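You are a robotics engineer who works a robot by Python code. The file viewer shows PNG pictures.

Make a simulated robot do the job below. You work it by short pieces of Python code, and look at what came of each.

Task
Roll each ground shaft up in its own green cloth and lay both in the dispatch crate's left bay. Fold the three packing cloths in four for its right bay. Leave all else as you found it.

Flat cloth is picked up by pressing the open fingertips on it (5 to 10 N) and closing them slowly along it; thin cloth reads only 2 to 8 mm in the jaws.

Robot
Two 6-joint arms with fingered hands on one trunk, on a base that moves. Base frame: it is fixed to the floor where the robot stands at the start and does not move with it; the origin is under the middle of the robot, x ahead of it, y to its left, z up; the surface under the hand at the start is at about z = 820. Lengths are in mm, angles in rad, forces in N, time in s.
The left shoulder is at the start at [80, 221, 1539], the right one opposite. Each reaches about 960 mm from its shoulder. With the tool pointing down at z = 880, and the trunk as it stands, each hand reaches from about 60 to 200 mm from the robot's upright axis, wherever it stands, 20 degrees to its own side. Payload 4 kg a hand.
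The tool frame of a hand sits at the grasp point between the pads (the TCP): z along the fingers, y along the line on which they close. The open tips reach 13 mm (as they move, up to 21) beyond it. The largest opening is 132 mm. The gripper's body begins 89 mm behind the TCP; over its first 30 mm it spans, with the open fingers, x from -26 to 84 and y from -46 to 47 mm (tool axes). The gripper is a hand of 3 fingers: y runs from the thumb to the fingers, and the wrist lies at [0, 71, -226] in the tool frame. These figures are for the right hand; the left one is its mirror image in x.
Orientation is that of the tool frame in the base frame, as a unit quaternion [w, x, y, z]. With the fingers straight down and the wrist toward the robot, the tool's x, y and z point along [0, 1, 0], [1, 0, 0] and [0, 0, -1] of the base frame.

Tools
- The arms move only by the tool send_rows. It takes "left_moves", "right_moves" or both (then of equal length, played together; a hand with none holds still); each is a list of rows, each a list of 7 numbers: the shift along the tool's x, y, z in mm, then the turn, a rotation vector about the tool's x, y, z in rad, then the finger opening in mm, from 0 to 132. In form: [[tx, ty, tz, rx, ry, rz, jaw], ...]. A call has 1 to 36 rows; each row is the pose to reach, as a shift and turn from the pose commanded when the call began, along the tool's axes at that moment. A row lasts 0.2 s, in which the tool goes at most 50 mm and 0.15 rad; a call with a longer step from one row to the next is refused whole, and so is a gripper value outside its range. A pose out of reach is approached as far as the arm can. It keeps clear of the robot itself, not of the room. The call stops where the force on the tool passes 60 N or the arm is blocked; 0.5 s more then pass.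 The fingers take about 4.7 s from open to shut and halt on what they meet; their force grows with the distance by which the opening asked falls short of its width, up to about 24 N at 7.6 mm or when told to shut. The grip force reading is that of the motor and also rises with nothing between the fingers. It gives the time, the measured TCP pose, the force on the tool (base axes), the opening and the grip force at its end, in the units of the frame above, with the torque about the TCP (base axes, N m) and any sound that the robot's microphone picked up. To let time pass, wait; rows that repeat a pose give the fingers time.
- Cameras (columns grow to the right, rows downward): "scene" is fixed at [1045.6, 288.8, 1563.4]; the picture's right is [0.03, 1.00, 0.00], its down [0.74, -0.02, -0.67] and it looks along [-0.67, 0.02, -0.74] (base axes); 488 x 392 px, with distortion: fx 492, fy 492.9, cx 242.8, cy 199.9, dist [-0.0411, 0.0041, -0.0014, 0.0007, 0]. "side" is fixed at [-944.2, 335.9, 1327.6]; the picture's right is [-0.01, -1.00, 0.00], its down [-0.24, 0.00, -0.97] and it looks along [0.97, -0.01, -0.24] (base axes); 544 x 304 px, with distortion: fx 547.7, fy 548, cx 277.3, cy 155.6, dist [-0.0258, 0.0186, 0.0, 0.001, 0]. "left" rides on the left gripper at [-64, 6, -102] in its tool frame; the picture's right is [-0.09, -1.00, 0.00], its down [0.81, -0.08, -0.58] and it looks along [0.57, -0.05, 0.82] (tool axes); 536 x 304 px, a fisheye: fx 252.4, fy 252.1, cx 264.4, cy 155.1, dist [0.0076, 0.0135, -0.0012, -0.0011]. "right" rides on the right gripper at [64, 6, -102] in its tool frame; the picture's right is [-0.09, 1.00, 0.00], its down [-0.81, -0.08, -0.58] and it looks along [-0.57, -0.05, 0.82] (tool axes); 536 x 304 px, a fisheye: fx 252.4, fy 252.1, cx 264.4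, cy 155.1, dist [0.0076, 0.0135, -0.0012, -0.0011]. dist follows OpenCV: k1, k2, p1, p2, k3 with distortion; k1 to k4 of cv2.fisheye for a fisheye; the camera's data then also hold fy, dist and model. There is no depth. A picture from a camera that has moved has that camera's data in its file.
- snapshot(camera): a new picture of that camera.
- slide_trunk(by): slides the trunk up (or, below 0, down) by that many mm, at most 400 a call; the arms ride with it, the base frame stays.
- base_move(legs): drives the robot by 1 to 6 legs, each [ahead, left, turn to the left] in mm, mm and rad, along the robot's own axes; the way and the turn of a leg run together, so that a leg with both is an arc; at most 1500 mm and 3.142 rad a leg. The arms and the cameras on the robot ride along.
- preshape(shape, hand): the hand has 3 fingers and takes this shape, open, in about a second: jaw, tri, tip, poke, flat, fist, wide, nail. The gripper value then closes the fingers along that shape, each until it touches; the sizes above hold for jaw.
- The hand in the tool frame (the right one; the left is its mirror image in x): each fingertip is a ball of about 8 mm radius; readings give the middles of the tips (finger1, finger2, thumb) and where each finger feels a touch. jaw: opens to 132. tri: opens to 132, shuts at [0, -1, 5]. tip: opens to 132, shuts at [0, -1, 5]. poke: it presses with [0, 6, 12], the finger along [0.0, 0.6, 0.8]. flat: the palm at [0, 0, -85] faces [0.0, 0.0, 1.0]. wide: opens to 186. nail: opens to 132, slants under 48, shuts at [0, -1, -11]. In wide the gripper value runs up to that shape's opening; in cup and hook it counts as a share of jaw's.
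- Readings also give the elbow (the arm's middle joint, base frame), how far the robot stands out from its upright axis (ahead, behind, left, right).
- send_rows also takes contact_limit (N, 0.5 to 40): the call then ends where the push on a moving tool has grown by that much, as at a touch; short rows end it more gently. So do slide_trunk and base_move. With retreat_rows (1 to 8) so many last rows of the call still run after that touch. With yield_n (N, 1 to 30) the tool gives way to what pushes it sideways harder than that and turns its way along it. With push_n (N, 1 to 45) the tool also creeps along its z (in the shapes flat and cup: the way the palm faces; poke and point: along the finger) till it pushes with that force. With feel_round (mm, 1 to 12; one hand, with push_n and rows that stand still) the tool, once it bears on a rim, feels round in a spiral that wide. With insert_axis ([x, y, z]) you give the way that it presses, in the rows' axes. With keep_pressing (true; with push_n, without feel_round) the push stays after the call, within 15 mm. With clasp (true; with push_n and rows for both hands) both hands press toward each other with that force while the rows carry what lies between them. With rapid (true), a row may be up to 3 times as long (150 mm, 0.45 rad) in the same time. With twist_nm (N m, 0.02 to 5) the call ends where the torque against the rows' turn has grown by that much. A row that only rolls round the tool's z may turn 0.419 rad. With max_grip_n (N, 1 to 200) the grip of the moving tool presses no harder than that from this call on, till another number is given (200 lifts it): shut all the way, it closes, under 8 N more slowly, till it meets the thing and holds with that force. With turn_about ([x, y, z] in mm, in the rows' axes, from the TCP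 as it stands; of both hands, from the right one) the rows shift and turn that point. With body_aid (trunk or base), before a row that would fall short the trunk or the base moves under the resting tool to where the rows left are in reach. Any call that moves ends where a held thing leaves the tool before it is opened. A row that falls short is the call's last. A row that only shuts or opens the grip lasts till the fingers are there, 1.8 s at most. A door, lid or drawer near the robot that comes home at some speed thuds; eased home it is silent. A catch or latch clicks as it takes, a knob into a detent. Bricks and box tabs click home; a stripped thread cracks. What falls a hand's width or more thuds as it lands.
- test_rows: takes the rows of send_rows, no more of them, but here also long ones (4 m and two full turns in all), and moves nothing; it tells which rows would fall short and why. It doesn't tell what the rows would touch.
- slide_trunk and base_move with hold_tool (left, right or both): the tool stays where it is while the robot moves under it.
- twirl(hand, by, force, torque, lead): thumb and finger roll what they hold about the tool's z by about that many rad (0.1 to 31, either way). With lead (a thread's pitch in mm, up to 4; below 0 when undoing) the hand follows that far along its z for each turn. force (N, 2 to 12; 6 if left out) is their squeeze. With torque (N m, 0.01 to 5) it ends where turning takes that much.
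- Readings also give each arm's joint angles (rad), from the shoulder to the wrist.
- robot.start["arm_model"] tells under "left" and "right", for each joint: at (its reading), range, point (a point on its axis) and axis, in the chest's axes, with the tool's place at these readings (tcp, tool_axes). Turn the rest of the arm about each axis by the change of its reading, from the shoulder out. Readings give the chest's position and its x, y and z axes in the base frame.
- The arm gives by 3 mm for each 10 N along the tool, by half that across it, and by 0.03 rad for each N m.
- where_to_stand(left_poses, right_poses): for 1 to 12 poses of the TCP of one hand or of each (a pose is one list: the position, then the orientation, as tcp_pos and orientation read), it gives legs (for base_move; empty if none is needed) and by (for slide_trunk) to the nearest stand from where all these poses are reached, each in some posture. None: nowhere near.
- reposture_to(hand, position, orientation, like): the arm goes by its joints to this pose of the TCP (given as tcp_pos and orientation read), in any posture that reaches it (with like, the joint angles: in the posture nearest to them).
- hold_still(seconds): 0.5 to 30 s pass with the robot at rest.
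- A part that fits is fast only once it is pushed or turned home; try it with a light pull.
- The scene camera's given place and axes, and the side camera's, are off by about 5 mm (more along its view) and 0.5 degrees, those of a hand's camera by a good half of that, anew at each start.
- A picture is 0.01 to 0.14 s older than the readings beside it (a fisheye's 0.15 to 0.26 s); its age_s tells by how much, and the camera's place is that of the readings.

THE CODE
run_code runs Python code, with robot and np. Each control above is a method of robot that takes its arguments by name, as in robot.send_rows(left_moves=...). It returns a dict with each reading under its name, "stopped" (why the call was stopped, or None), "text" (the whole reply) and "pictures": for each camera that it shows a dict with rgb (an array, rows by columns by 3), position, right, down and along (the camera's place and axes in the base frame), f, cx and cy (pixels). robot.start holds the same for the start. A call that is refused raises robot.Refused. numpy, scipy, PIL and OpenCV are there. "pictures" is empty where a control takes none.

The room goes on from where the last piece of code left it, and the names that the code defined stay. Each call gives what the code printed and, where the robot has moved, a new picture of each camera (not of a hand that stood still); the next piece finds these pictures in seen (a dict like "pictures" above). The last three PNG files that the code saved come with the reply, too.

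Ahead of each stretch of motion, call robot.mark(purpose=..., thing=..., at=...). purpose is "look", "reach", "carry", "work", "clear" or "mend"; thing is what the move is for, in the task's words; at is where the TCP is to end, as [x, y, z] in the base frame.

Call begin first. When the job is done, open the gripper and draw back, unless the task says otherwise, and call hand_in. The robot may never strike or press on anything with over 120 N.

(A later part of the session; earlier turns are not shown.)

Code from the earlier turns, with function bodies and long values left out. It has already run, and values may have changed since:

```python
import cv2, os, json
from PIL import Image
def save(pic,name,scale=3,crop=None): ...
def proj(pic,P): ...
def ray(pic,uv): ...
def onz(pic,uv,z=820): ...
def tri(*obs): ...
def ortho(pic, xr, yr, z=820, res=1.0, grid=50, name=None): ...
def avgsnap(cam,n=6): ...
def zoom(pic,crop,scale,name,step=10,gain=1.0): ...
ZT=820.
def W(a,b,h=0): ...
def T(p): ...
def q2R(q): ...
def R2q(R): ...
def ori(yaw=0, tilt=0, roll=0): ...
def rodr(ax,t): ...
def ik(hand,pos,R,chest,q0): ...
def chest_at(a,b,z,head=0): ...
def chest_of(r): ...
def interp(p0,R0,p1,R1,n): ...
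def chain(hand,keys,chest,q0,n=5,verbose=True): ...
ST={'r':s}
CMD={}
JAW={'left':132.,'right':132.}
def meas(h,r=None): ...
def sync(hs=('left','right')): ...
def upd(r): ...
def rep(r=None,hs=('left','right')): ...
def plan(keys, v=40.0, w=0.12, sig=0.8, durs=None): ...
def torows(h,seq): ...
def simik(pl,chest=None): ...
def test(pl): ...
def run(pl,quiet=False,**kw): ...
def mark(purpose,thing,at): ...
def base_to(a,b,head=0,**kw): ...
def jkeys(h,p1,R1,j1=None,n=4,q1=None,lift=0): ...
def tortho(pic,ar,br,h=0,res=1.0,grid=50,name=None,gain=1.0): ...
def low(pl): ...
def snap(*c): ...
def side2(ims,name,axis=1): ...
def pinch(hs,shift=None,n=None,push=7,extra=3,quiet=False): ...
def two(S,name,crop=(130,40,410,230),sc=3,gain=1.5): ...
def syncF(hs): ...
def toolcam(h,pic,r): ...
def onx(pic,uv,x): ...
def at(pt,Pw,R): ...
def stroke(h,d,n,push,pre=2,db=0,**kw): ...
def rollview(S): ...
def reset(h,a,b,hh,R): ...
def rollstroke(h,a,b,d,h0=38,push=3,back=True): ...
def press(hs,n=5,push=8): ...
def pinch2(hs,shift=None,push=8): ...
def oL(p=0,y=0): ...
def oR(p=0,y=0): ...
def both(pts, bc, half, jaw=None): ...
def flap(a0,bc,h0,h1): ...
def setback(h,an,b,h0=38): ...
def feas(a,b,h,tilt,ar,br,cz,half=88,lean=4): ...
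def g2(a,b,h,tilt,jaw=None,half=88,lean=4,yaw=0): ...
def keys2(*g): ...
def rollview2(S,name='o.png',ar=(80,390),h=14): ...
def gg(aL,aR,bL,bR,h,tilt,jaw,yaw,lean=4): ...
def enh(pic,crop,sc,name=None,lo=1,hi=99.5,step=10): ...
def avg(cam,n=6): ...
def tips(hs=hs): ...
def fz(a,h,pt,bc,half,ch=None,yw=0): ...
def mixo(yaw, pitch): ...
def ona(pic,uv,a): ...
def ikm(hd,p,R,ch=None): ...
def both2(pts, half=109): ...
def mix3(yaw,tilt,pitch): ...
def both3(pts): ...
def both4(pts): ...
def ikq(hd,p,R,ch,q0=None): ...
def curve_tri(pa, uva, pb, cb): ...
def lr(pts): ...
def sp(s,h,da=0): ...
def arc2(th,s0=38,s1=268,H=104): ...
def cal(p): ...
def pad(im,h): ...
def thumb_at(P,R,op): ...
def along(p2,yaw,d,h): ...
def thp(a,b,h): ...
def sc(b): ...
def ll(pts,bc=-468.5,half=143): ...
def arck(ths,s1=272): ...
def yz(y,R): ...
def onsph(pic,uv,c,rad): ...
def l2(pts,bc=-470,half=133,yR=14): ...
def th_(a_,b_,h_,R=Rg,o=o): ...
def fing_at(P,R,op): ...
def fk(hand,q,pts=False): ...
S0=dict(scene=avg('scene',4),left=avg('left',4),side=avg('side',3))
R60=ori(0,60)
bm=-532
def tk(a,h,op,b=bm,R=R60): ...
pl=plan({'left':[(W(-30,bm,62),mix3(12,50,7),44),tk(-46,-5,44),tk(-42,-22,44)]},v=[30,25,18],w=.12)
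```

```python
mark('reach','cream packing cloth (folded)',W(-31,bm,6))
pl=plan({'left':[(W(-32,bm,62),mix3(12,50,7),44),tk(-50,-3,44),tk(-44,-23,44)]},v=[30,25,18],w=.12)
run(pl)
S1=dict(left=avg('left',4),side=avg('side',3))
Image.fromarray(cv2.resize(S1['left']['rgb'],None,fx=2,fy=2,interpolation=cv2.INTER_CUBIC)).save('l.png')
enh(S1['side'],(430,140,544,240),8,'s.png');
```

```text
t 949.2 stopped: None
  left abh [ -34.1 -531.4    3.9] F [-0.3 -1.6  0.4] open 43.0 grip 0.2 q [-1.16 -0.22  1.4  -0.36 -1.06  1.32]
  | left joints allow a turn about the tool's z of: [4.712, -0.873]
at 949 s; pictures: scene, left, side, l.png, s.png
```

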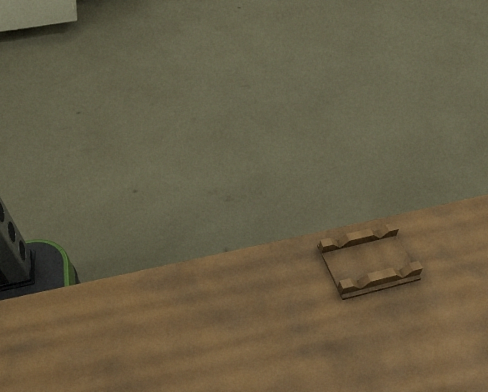

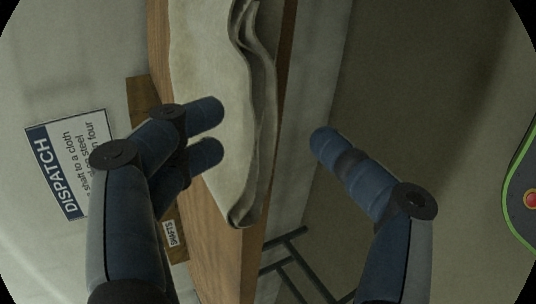

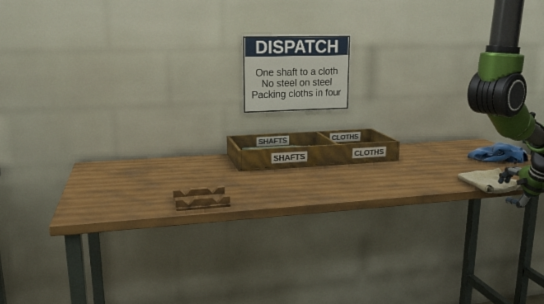

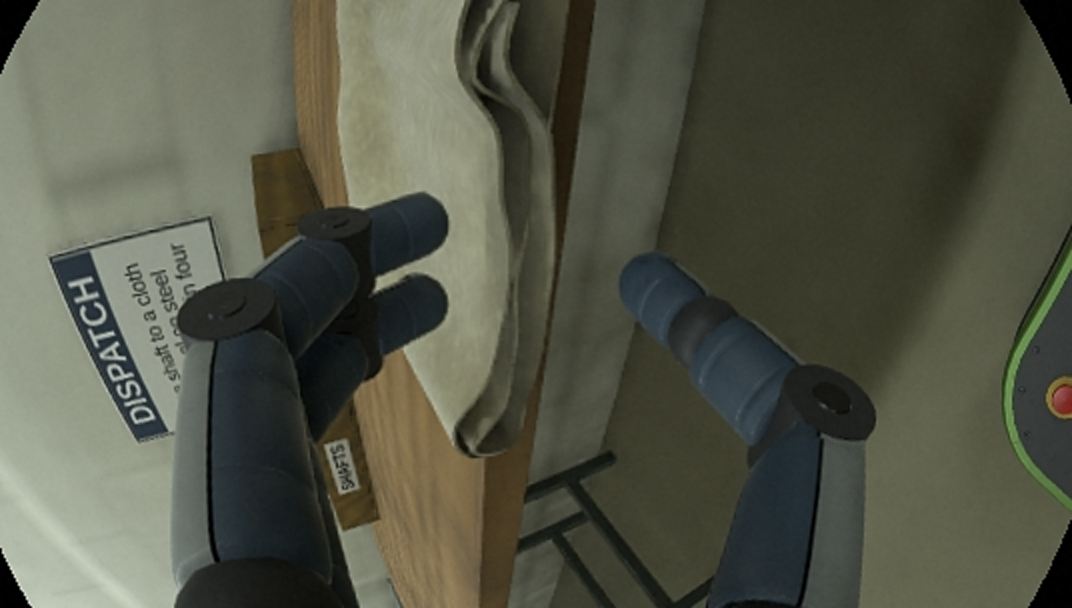

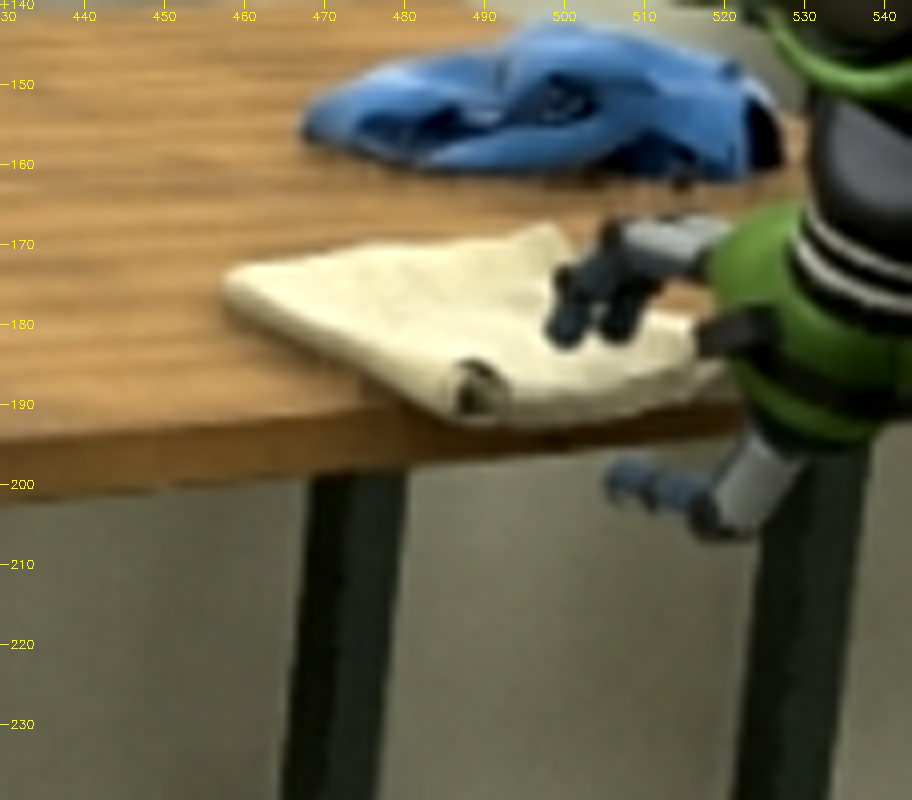

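```python
mark('reach','cream packing cloth (folded)',thumb_at(W(0,bm,12),R60,0))
keys=[tk(-12.5,-22,44),tk(-11,-6,34),tk(-7,7,20),tk(0,12,0)]
pl=plan({'left':keys},v=[12,8,6,5],w=.12,sig=.5)
pl['left']+= [pl['left'][-1]]*4
for p,R,j in pl['left']: print(T(p).round(1),round(j,1),end='; ')
run(pl,contact_limit=12)
print(ST['r']['left_fingertips'])
S1=dict(left=avg('left',4),side=avg('side',3))
Image.fromarray(cv2.resize(S1['left']['rgb'],None,fx=2,fy=2,interpolation=cv2.INTER_CUBIC)).save('l.png')
enh(S1['side'],(430,140,544,240),8,'s.png');
```

```text
[ -28.3 -532.     5.5] 44.0; [ -17.1 -532.     5.8] 44.0; [  -5.6 -532.     6.4] 44.0; [  -1.  -532.    10.4] 40.5; [  -1.2 -532.    16.4] 34.9; [  -0.8 -532.    19.9] 29.4; [   0.  -532.    22.4] 23.8; [   0.8 -532.    23.2] 18.2; [   1.5 -532.    21.5] 12.6; [   2.1 -532.    19.6] 7.0; [   2.8 -532.    17.8] 1.4; [   3.  -532.    17.2] 0; [   3.  -532.    17.2] 0; [   3.  -532.    17.2] 0; [   3.  -532.    17.2] 0; [   3.  -532.    17.2] 0; t 954.0 stopped: None
  left abh [  -1.4 -530.7   15.9] F [-4.9 -2.6  1.3] open 5.5 grip 5.0 q [-1.04 -0.2   1.42 -0.34 -1.07  1.18]
  | left_mean force: [-3.96, -3.59, 1.46] | left_touch: [-, -, [-1.3, -20.5, 14.3]] | right_mean force: [-2.8, 1.1, -2.95] | left joints allow a turn about the tool's z of: [4.712, -1.047]
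[[-11.6, 0.8, 5.4], [12.0, 2.3, 3.7], [0.0, -18.9, 4.9]]
at 954 s; pictures: scene, left, side, l.png, s.png
```

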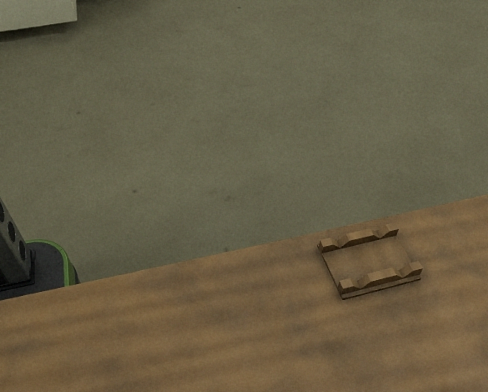

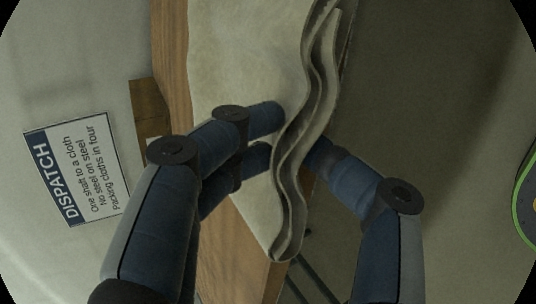

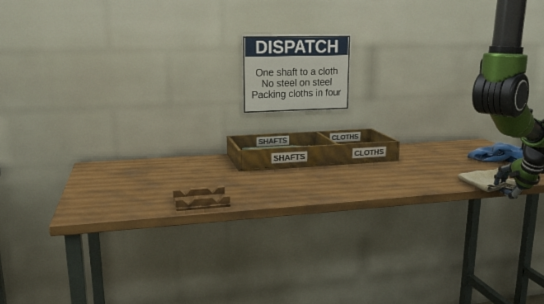

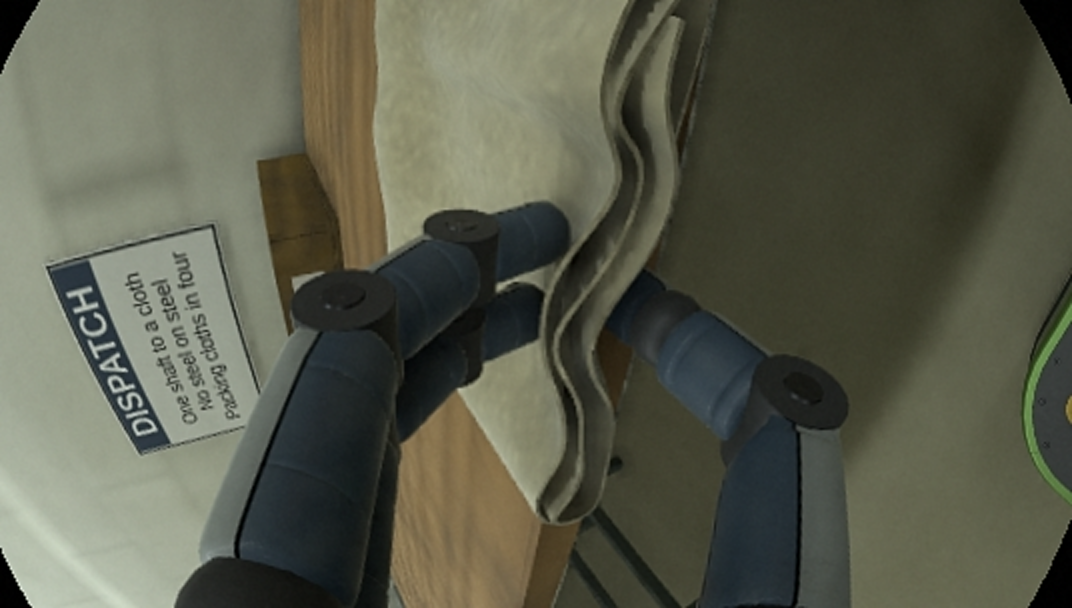

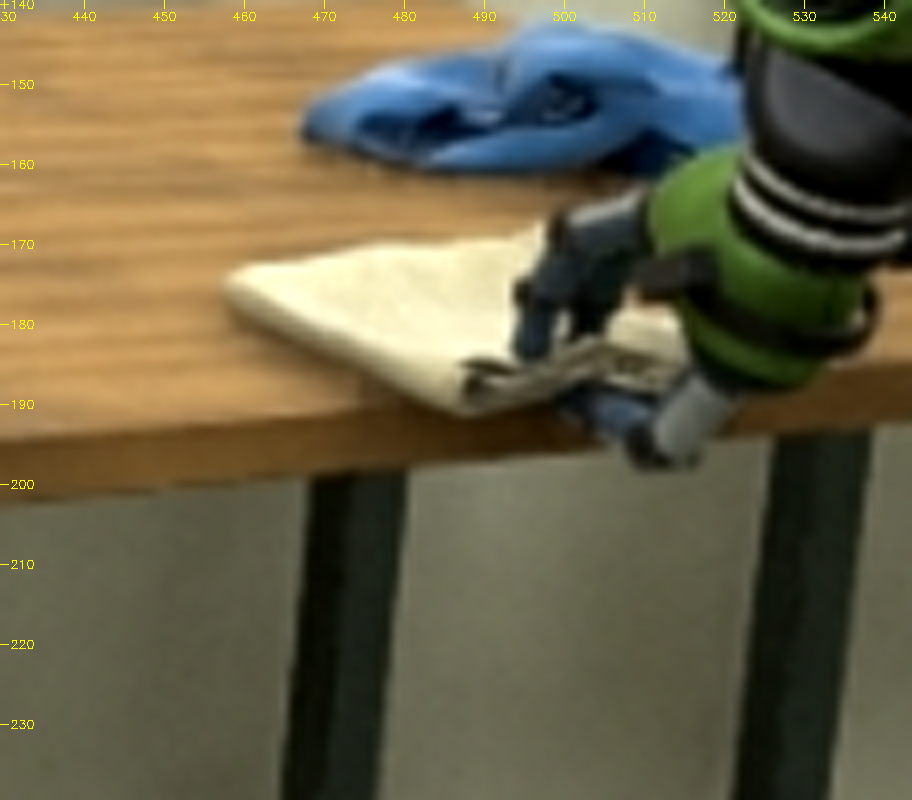

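```python
mark('carry','cream packing cloth (folded)',W(508,-200,45))
pl=plan({'left':[(W(2,bm,24),R60,0),(W(6,bm,34),R60,0)]},v=[3,4],sig=.4)
pl['left']+=[pl['left'][-1]]*2
run(pl)
print(ST['r']['left_fingertips'])
S1=dict(left=avg('left',4),side=avg('side',3))
Image.fromarray(cv2.resize(S1['left']['rgb'],None,fx=2,fy=2,interpolation=cv2.INTER_CUBIC)).save('l.png')
enh(S1['side'],(430,140,544,240),8,'s.png');
```

```text
t 956.7 stopped: None
  left abh [   4.3 -531.    32.5] F [-0.1 -1.2  0.3] open 4.5 grip 14.2 q [-1.03 -0.21  1.48 -0.33 -1.11  1.15]
  | left_mean force: [0.22, -1.08, 0.33] | right_mean force: [-2.78, 1.07, -2.99] | left joints allow a turn about the tool's z of: [4.712, -1.047]
[[-12.9, -0.8, 5.5], [12.2, 1.3, 3.9], [0.1, -17.1, 3.5]]
at 957 s; pictures: scene, left, side, l.png, s.png
```

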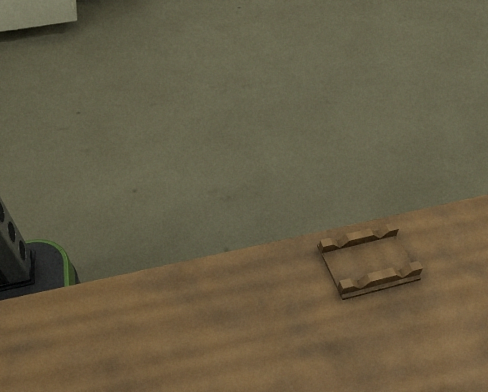

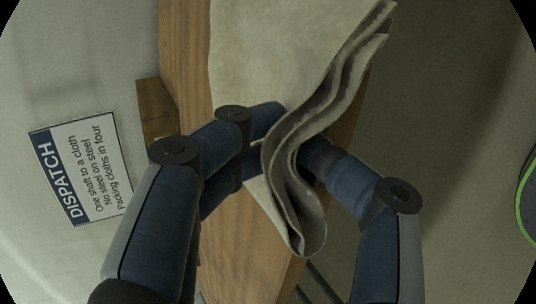

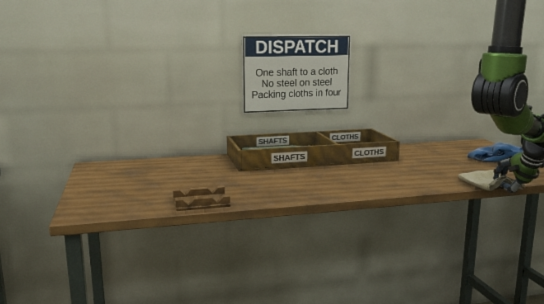

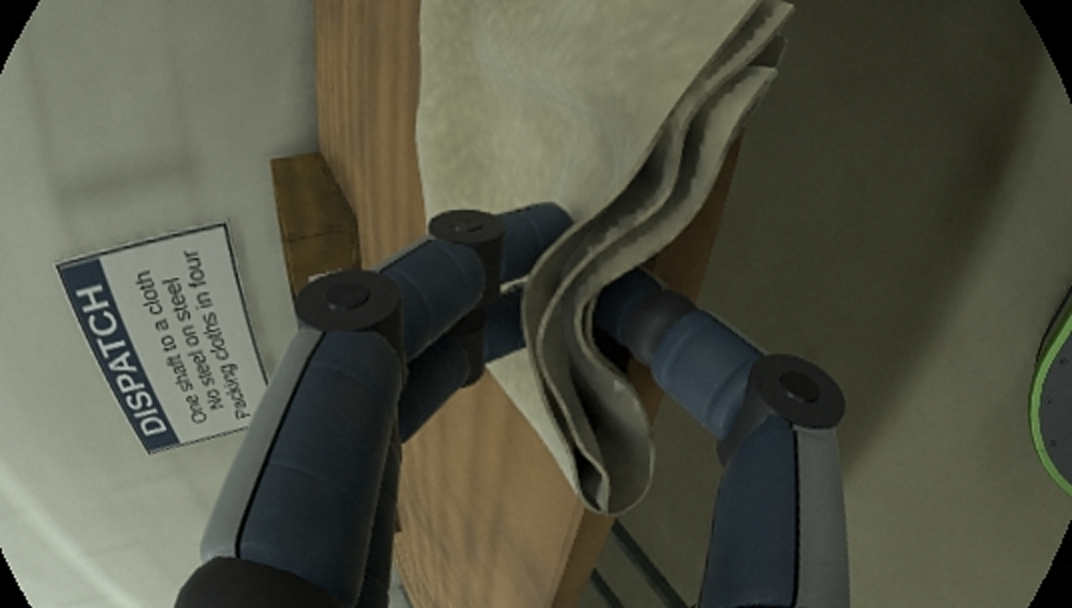

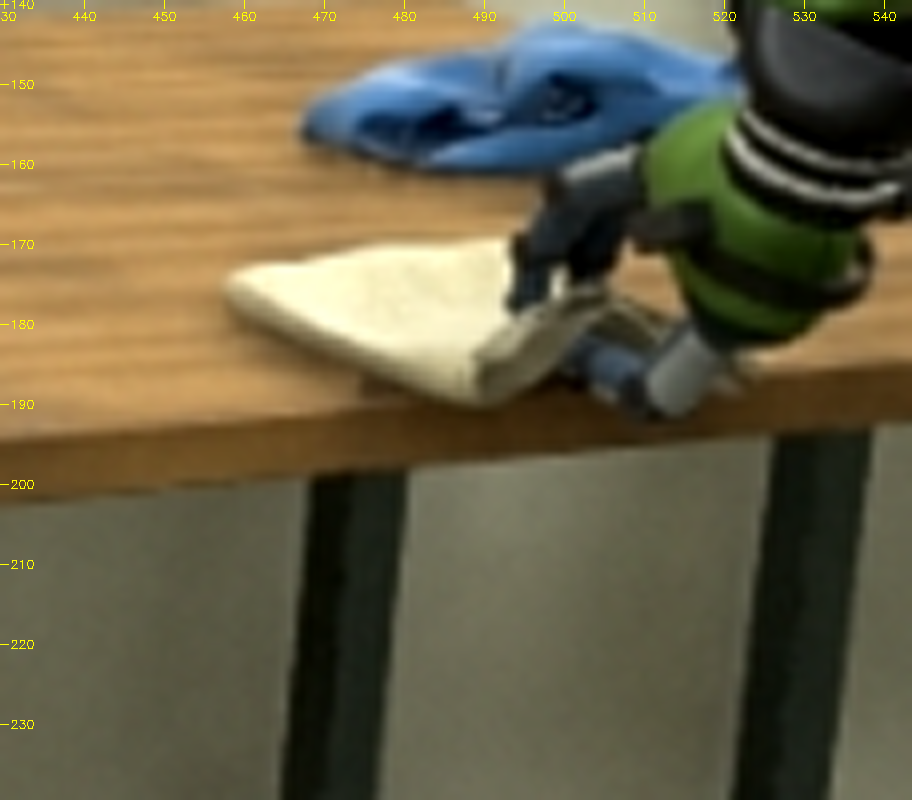

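```python
keys=[(W(22,bm,72),ori(0,54),0),(W(58,bm,128),ori(0,44),0),(W(100,-525,185),mix3(14,32,6),0),(W(150,-480,245),mix3(52,12,14),0),(W(189,-427,280),mix3(90,-8,14),0)]
pl=plan({'left':keys},v=[14,18,22,25,25],w=.09)
simik(pl);r=test(pl)
if 'short' not in r['text']:
    run(pl)
    S1=dict(left=avg('left',4),side=avg('side',3),right=avg('right',3))
    Image.fromarray(cv2.resize(S1['left']['rgb'],None,fx=2,fy=2,interpolation=cv2.INTER_CUBIC)).save('l.png')
    enh(S1['side'],(380,20,544,200),5,'s.png');
```

```text
ik left rows 29 worst 0.0 at 27 margin 0.09 dq 0.09 [-0.07  0.22  1.83  0.83 -1.69  1.79]
every row is in reach
left fingertips at the last pose, as now bent (base frame): [[837.0, -239.0, 1096.0], [813.0, -242.0, 1091.0], [828.0, -258.0, 1096.0]]
t 963.0 stopped: None
  left abh [ 187.6 -424.5  277.4] F [-0.9 -0.1 -0.4] open 4.5 grip 23.8 q [-0.06  0.2   1.86  0.83 -1.69  1.79]
  | left joints allow a turn about the tool's z of: [0.524, -1.222]
at 964 s; pictures: scene, left, side, l.png, s.png
```

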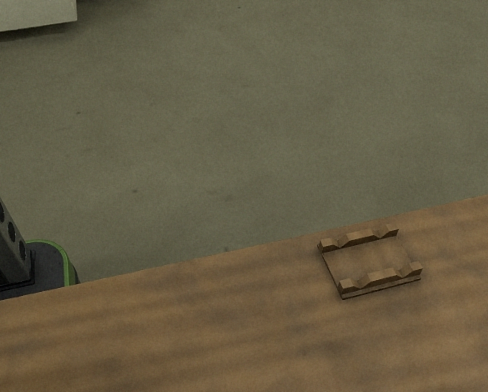

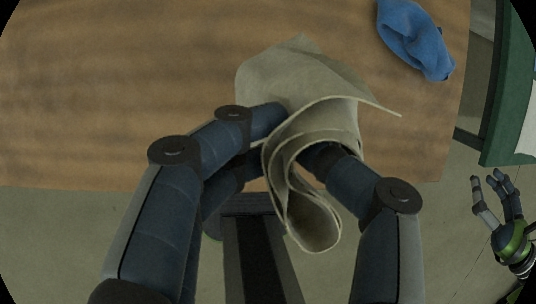

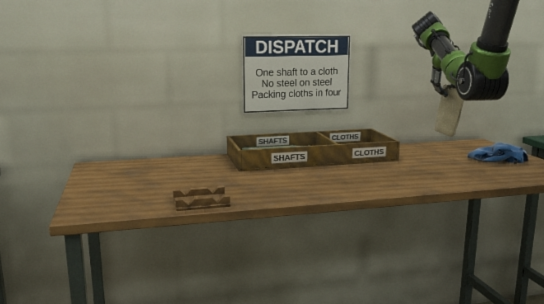

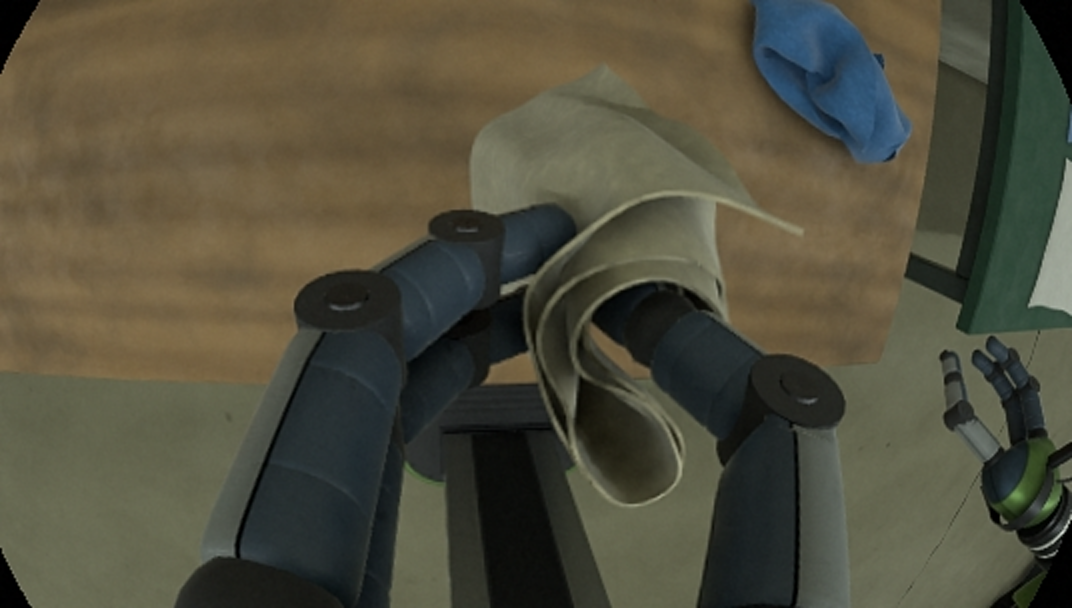

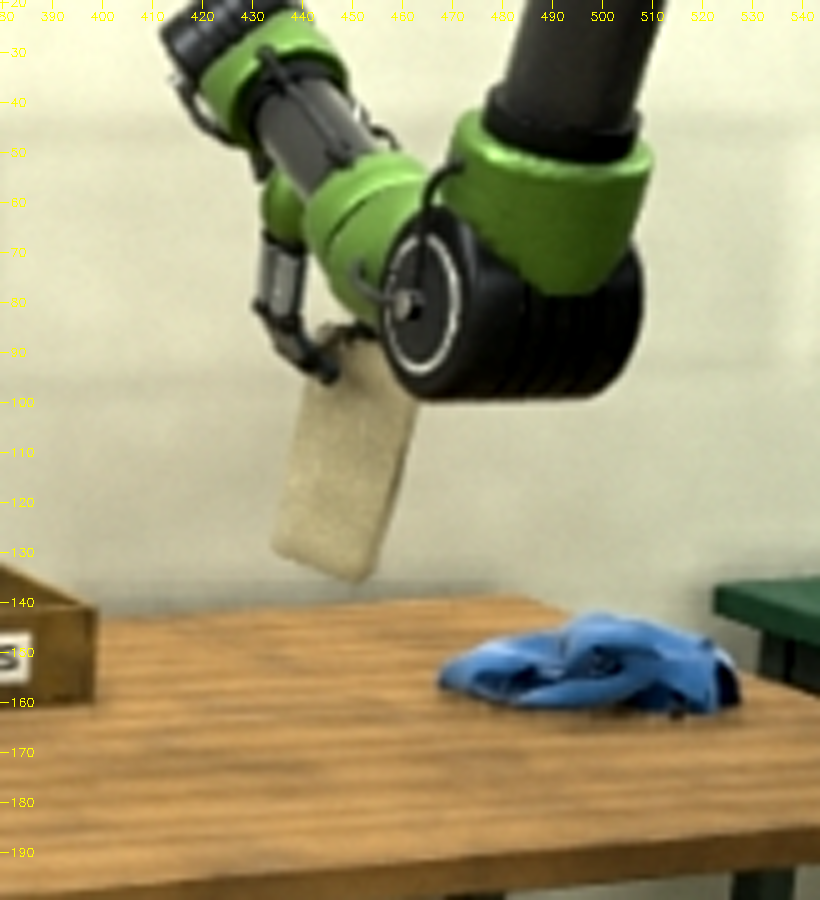

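```python
base_to(-62,-420)
S2=dict(left=avg('left',4),side=avg('side',3),right=avg('right',5))
Image.fromarray(cv2.resize(S2['left']['rgb'],None,fx=2,fy=2,interpolation=cv2.INTER_CUBIC)).save('l.png')
Image.fromarray(cv2.resize(np.clip(S2['right']['rgb']*1.3,0,255).astype(np.uint8),None,fx=2,fy=2,interpolation=cv2.INTER_CUBIC)).save('r.png')
enh(S2['side'],(300,20,544,200),4,'s.png');
```

```text
t 968.9 stopped: None
  left abh [ 516.7 -325.5  277.7] F [-0.4 -0.  -0.1] open 4.5 grip 24.1 q [-0.06  0.2   1.86  0.83 -1.69  1.79]
  right abh [ 413.6 -751.6  159.1] F [-2.7  1.9 -2.9] open 41.2 grip 0.0 q [ 0.61 -0.16  1.87  0.83 -1.74  0.8 ]
  base ab [ -44.9 -415.8] head 0.1 chest z 1538.7
at 970 s; pictures: scene, right, left, side, l.png, r.png, s.png
```

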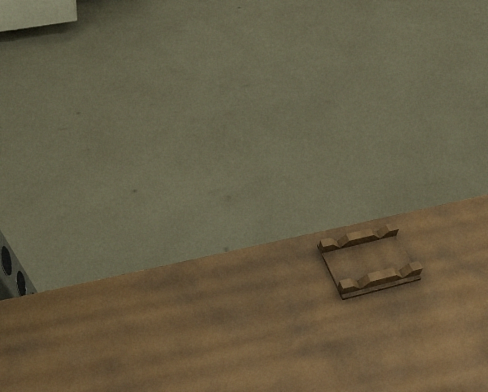

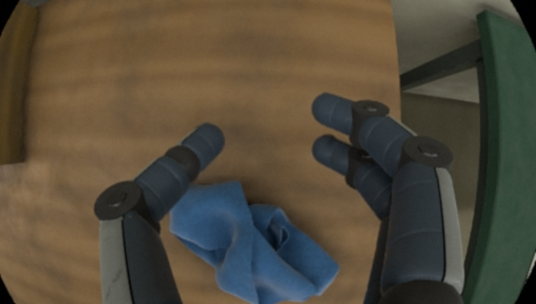

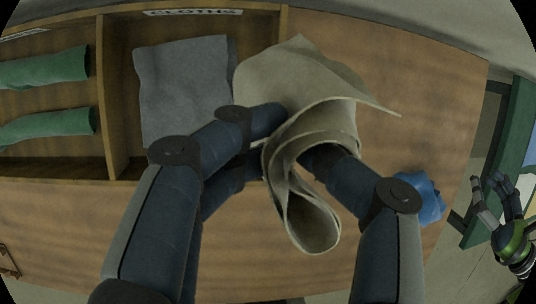

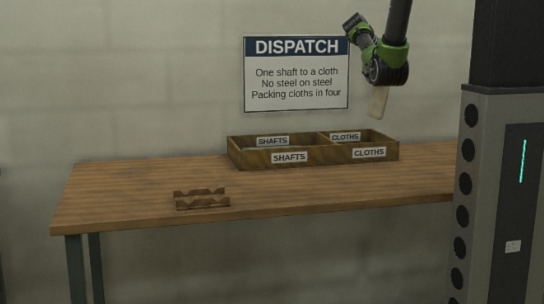

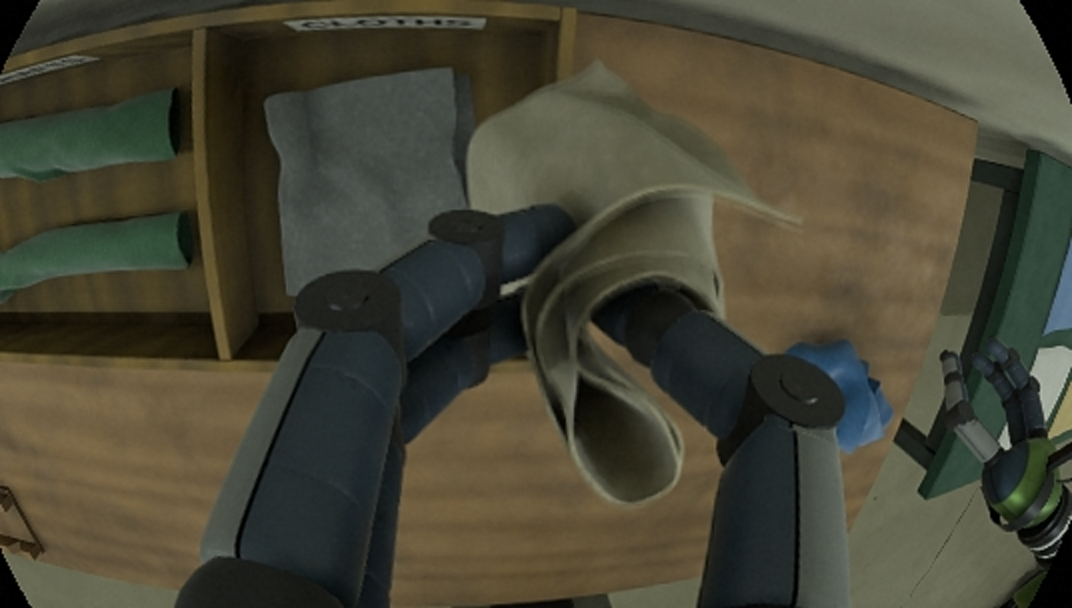

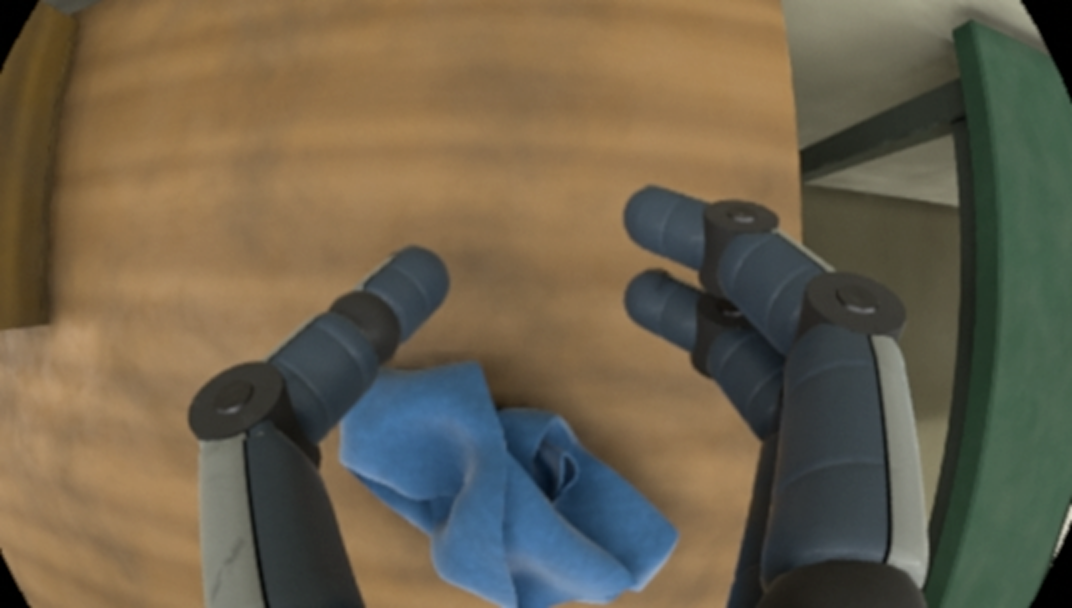

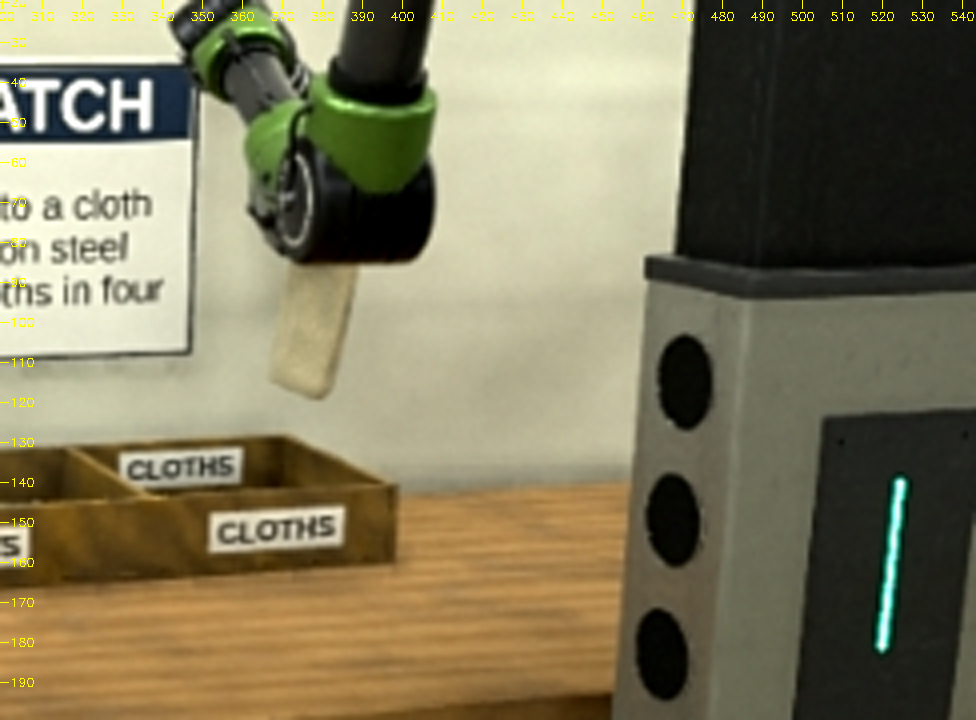

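```python
def bay(pts,a=508,j=0): return [(W(a,p[0],p[1]),mix3(90,p[2],p[3]),j) for p in pts]
mark('carry','cream packing cloth (folded)',W(508,-200,44))
pl=plan({'left':bay([(-324,262,-18,12),(-320,217,-42,8),(-330,207,-42,8)])},v=[18,16,10],w=.08)
simik(pl);r=test(pl)
if 'short' not in r['text']:
    run(pl)
    S3=dict(left=avg('left',4),side=avg('side',3),right=avg('right',3))
    Image.fromarray(cv2.resize(np.clip(S3['left']['rgb']*1.3,0,255).astype(np.uint8),None,fx=2,fy=2,interpolation=cv2.INTER_CUBIC)).save('l.png')
    enh(S3['side'],(300,50,440,180),6,'s.png');
```

```text
ik left rows 12 worst 0.0 at 7 margin 0.29 dq 0.08 [ 0.15  0.24  1.33  1.43 -1.7   1.41]
every row is in reach
left fingertips at the last pose, as now bent (base frame): [[1127.0, -74.0, 1026.0], [1103.0, -78.0, 1023.0], [1116.0, -88.0, 1036.0]]
t 972.4 stopped: None
  left abh [ 508.5 -329.8  206.7] F [-1.2  1.8 -0.5] open 4.5 grip 24.0 q [ 0.15  0.23  1.35  1.44 -1.7   1.42]
  | left joints allow a turn about the tool's z of: [0.524, -1.396]
at 973 s; pictures: scene, left, side, l.png, s.png
```

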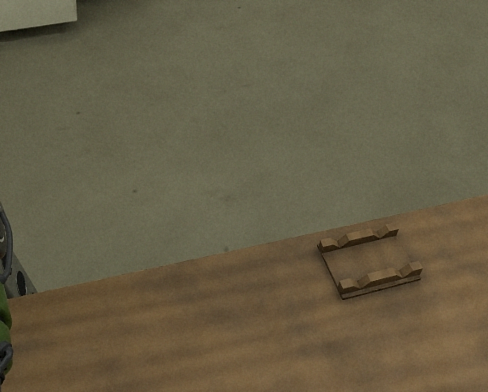

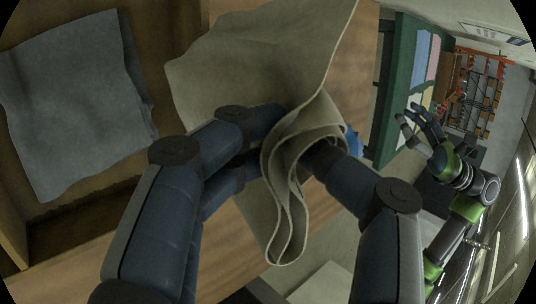

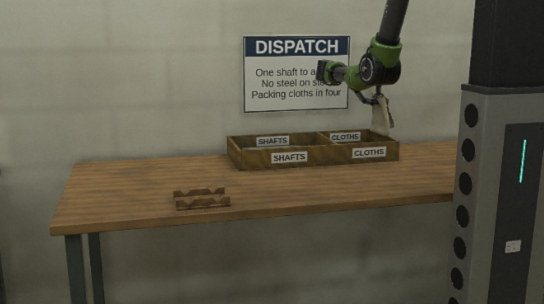

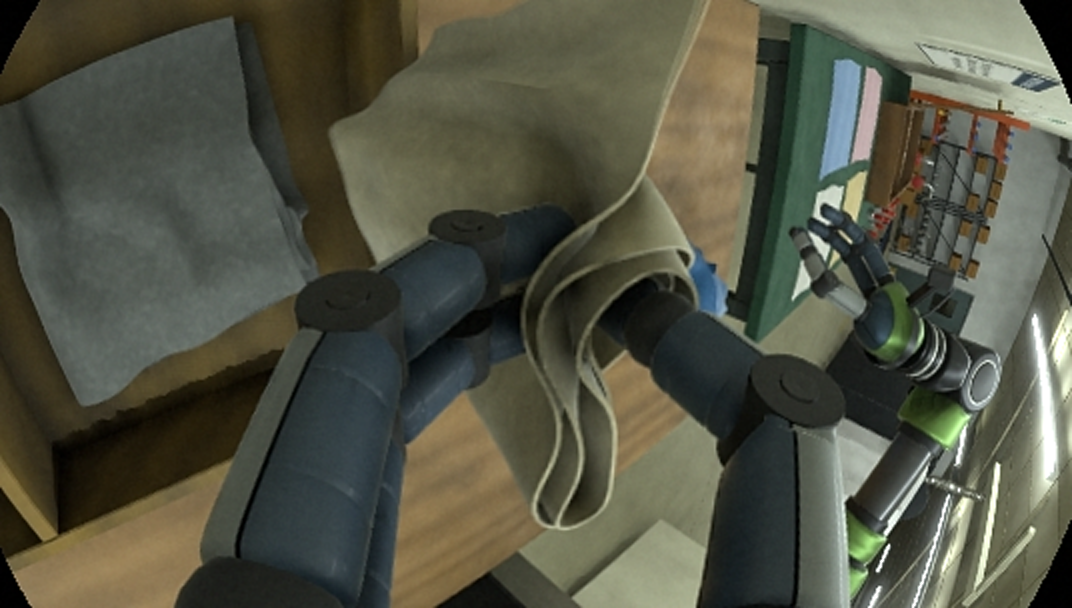

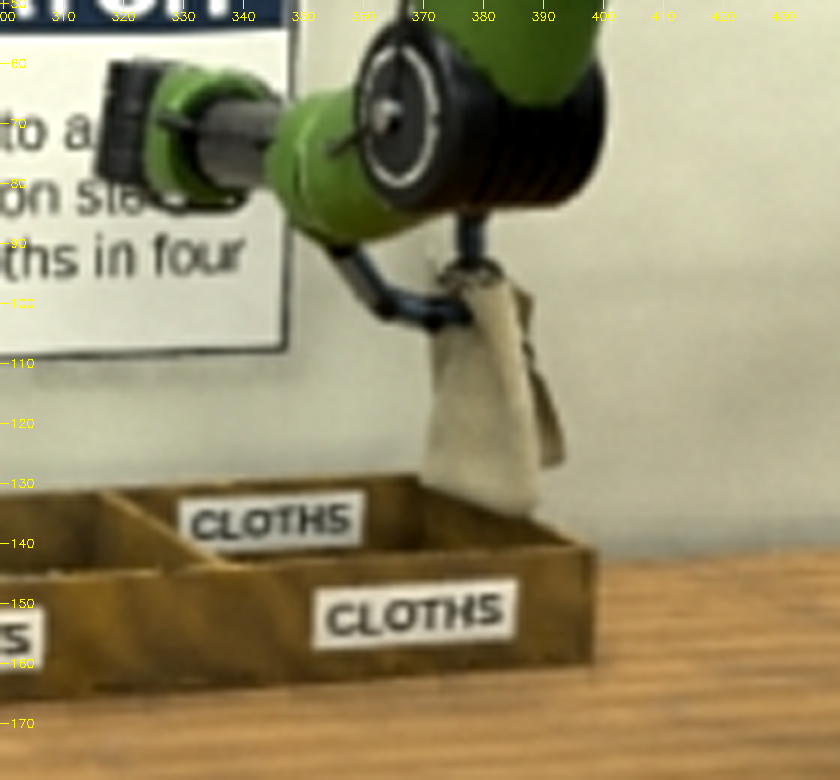

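```python
Image.fromarray(cv2.resize(np.clip(S3['right']['rgb']*1.3,0,255).astype(np.uint8),None,fx=2,fy=2,interpolation=cv2.INTER_CUBIC)).save('r.png')
sd=cal(S3['side'])
for nm,uv in [('keel',(166,65)),('far1',(218,15)),('mid',(185,55))]:
    print(nm,[T(onz(S3['left'],uv,ZT+h)).round(0) for h in (70,80,90)])
for P in [(383,-380,80),(633,-380,80),(508,-369,80),(508,-330,207),(440,-380,80),(580,-380,80)]:
    print(P,proj(sd,W(*P)).round(1),proj(S3['left'],W(*P)).round(1))
# earlier free-hanging view
sd2=cal(S2['side'])
print(tri((S2['left'],(237,75)),(sd2,(367.5,114.5))), tri((S2['left'],(299,31)),(sd2,(379,118.5))))
print(T(tri((S2['left'],(237,75)),(sd2,(367.5,114.5)))[0]))
```

```text
keel [array([ 532., -337.,   70.]), array([ 534., -334.,   80.]), array([ 535., -330.,   90.])]
far1 [array([ 574., -394.,   70.]), array([ 573., -388.,   80.]), array([ 573., -381.,   90.])]
mid [array([ 538., -357.,   70.]), array([ 539., -352.,   80.]), array([ 541., -348.,   90.])]
(383, -380, 80) [400.  139.3] [223.7 189.8]
(633, -380, 80) [371.7 126.6] [209.5 -47.5]
(508, -369, 80) [382.4 132.8] [204.2  85.8]
(508, -330, 207) [374.5 100.5] [265.4 142.9]
(440, -380, 80) [393.  136.2] [219.2 146.8]
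(580, -380, 80) [377.2 129.1] [210.5   8. ]
(array([1143.6,  -54.9,  968. ]), [0.0, 0.0]) (array([1207.6, -110.2,  940.1]), [3.5, 3.5])
[ 541.74353442 -318.43229815  148.        ]
at 973 s; pictures: r.png
```

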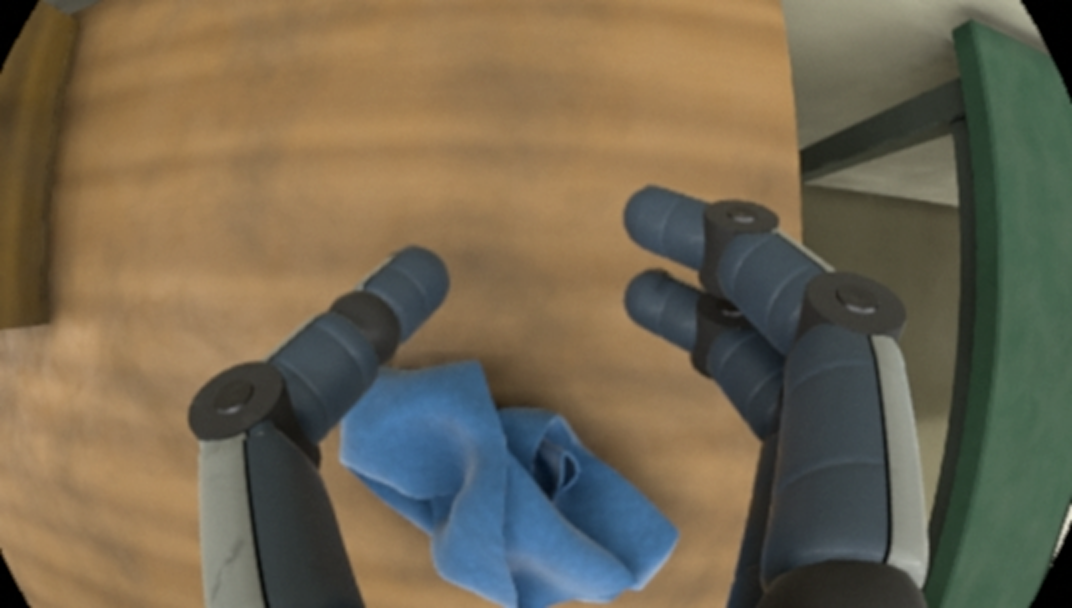

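```python
pl=plan({'left':bay([(-316,216,-40,7),(-296,212,-38,6),(-294,190,-38,6),(-312,178,-40,6)],a=504)},v=[10,10,10,8],w=.08,sig=.6)
simik(pl)
run(pl)
S3=dict(left=avg('left',4),side=avg('side',3))
Image.fromarray(cv2.resize(np.clip(S3['left']['rgb']*1.4,0,255).astype(np.uint8),None,fx=2,fy=2,interpolation=cv2.INTER_CUBIC)).save('l.png')
enh(S3['side'],(300,50,440,180),6,'s.png');
```

```text
ik left rows 11 worst 0.0 at 0 margin 0.25 dq 0.03 [ 0.18  0.25  1.25  1.39 -1.72  1.37]
t 976.0 stopped: None
  left abh [ 504.8 -311.4  177.3] F [-1.   1.8 -1. ] open 4.5 grip 23.6 q [ 0.18  0.24  1.27  1.39 -1.72  1.38]
  | left joints allow a turn about the tool's z of: [0.524, -1.396]
at 976 s; pictures: scene, left, side, l.png, s.png
```

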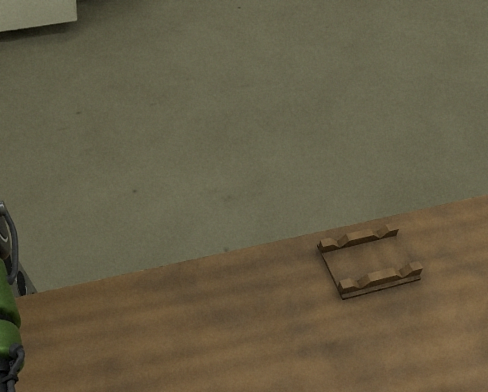

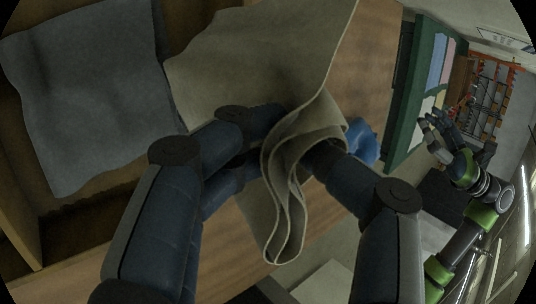

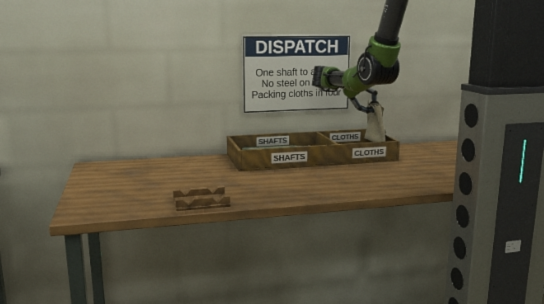

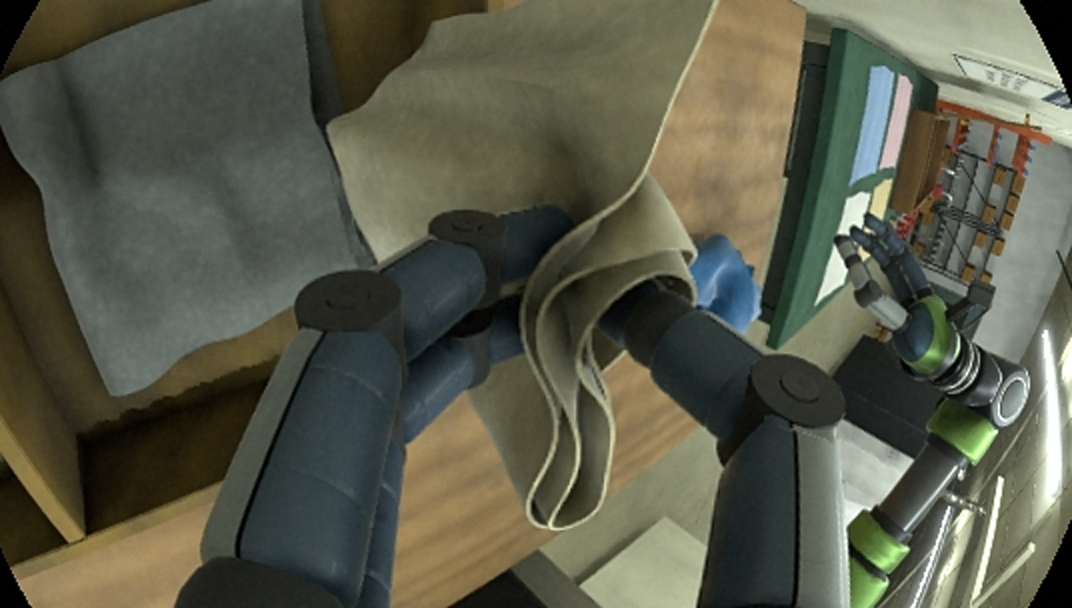

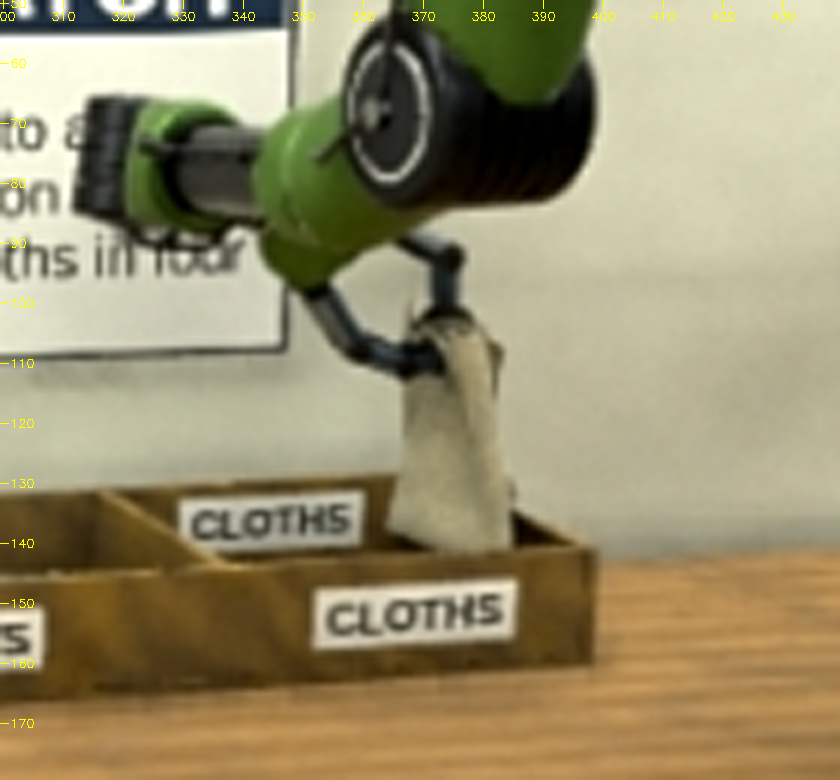

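```python
print([T(onz(S3['left'],(165,64),ZT+h)).round(0) for h in (40,50,60)])
pl=plan({'left':bay([(-326,170,-40,6),(-322,156,-38,6),(-300,142,-30,5),(-276,128,-22,5)],a=504)},v=[8,8,10,12],w=.08,sig=.6)
simik(pl)
run(pl)
S3=dict(left=avg('left',4),side=avg('side',3))
Image.fromarray(cv2.resize(np.clip(S3['left']['rgb']*1.4,0,255).astype(np.uint8),None,fx=2,fy=2,interpolation=cv2.INTER_CUBIC)).save('l.png')
enh(S3['side'],(300,50,440,180),6,'s.png');
```

```text
[array([ 525., -313.,   40.]), array([ 527., -310.,   50.]), array([ 528., -307.,   60.])]
 ik left rows 11 worst 0.0 at 4 margin 0.29 dq 0.06 [ 0.15  0.23  1.29  1.08 -1.65  1.38]
t 978.7 stopped: None
  left abh [ 504.7 -275.9  127.5] F [-1.2  1.2 -0.4] open 4.5 grip 24.2 q [ 0.15  0.22  1.31  1.08 -1.65  1.38]
  | left joints allow a turn about the tool's z of: [0.698, -1.396]
at 979 s; pictures: scene, left, side, l.png, s.png
```

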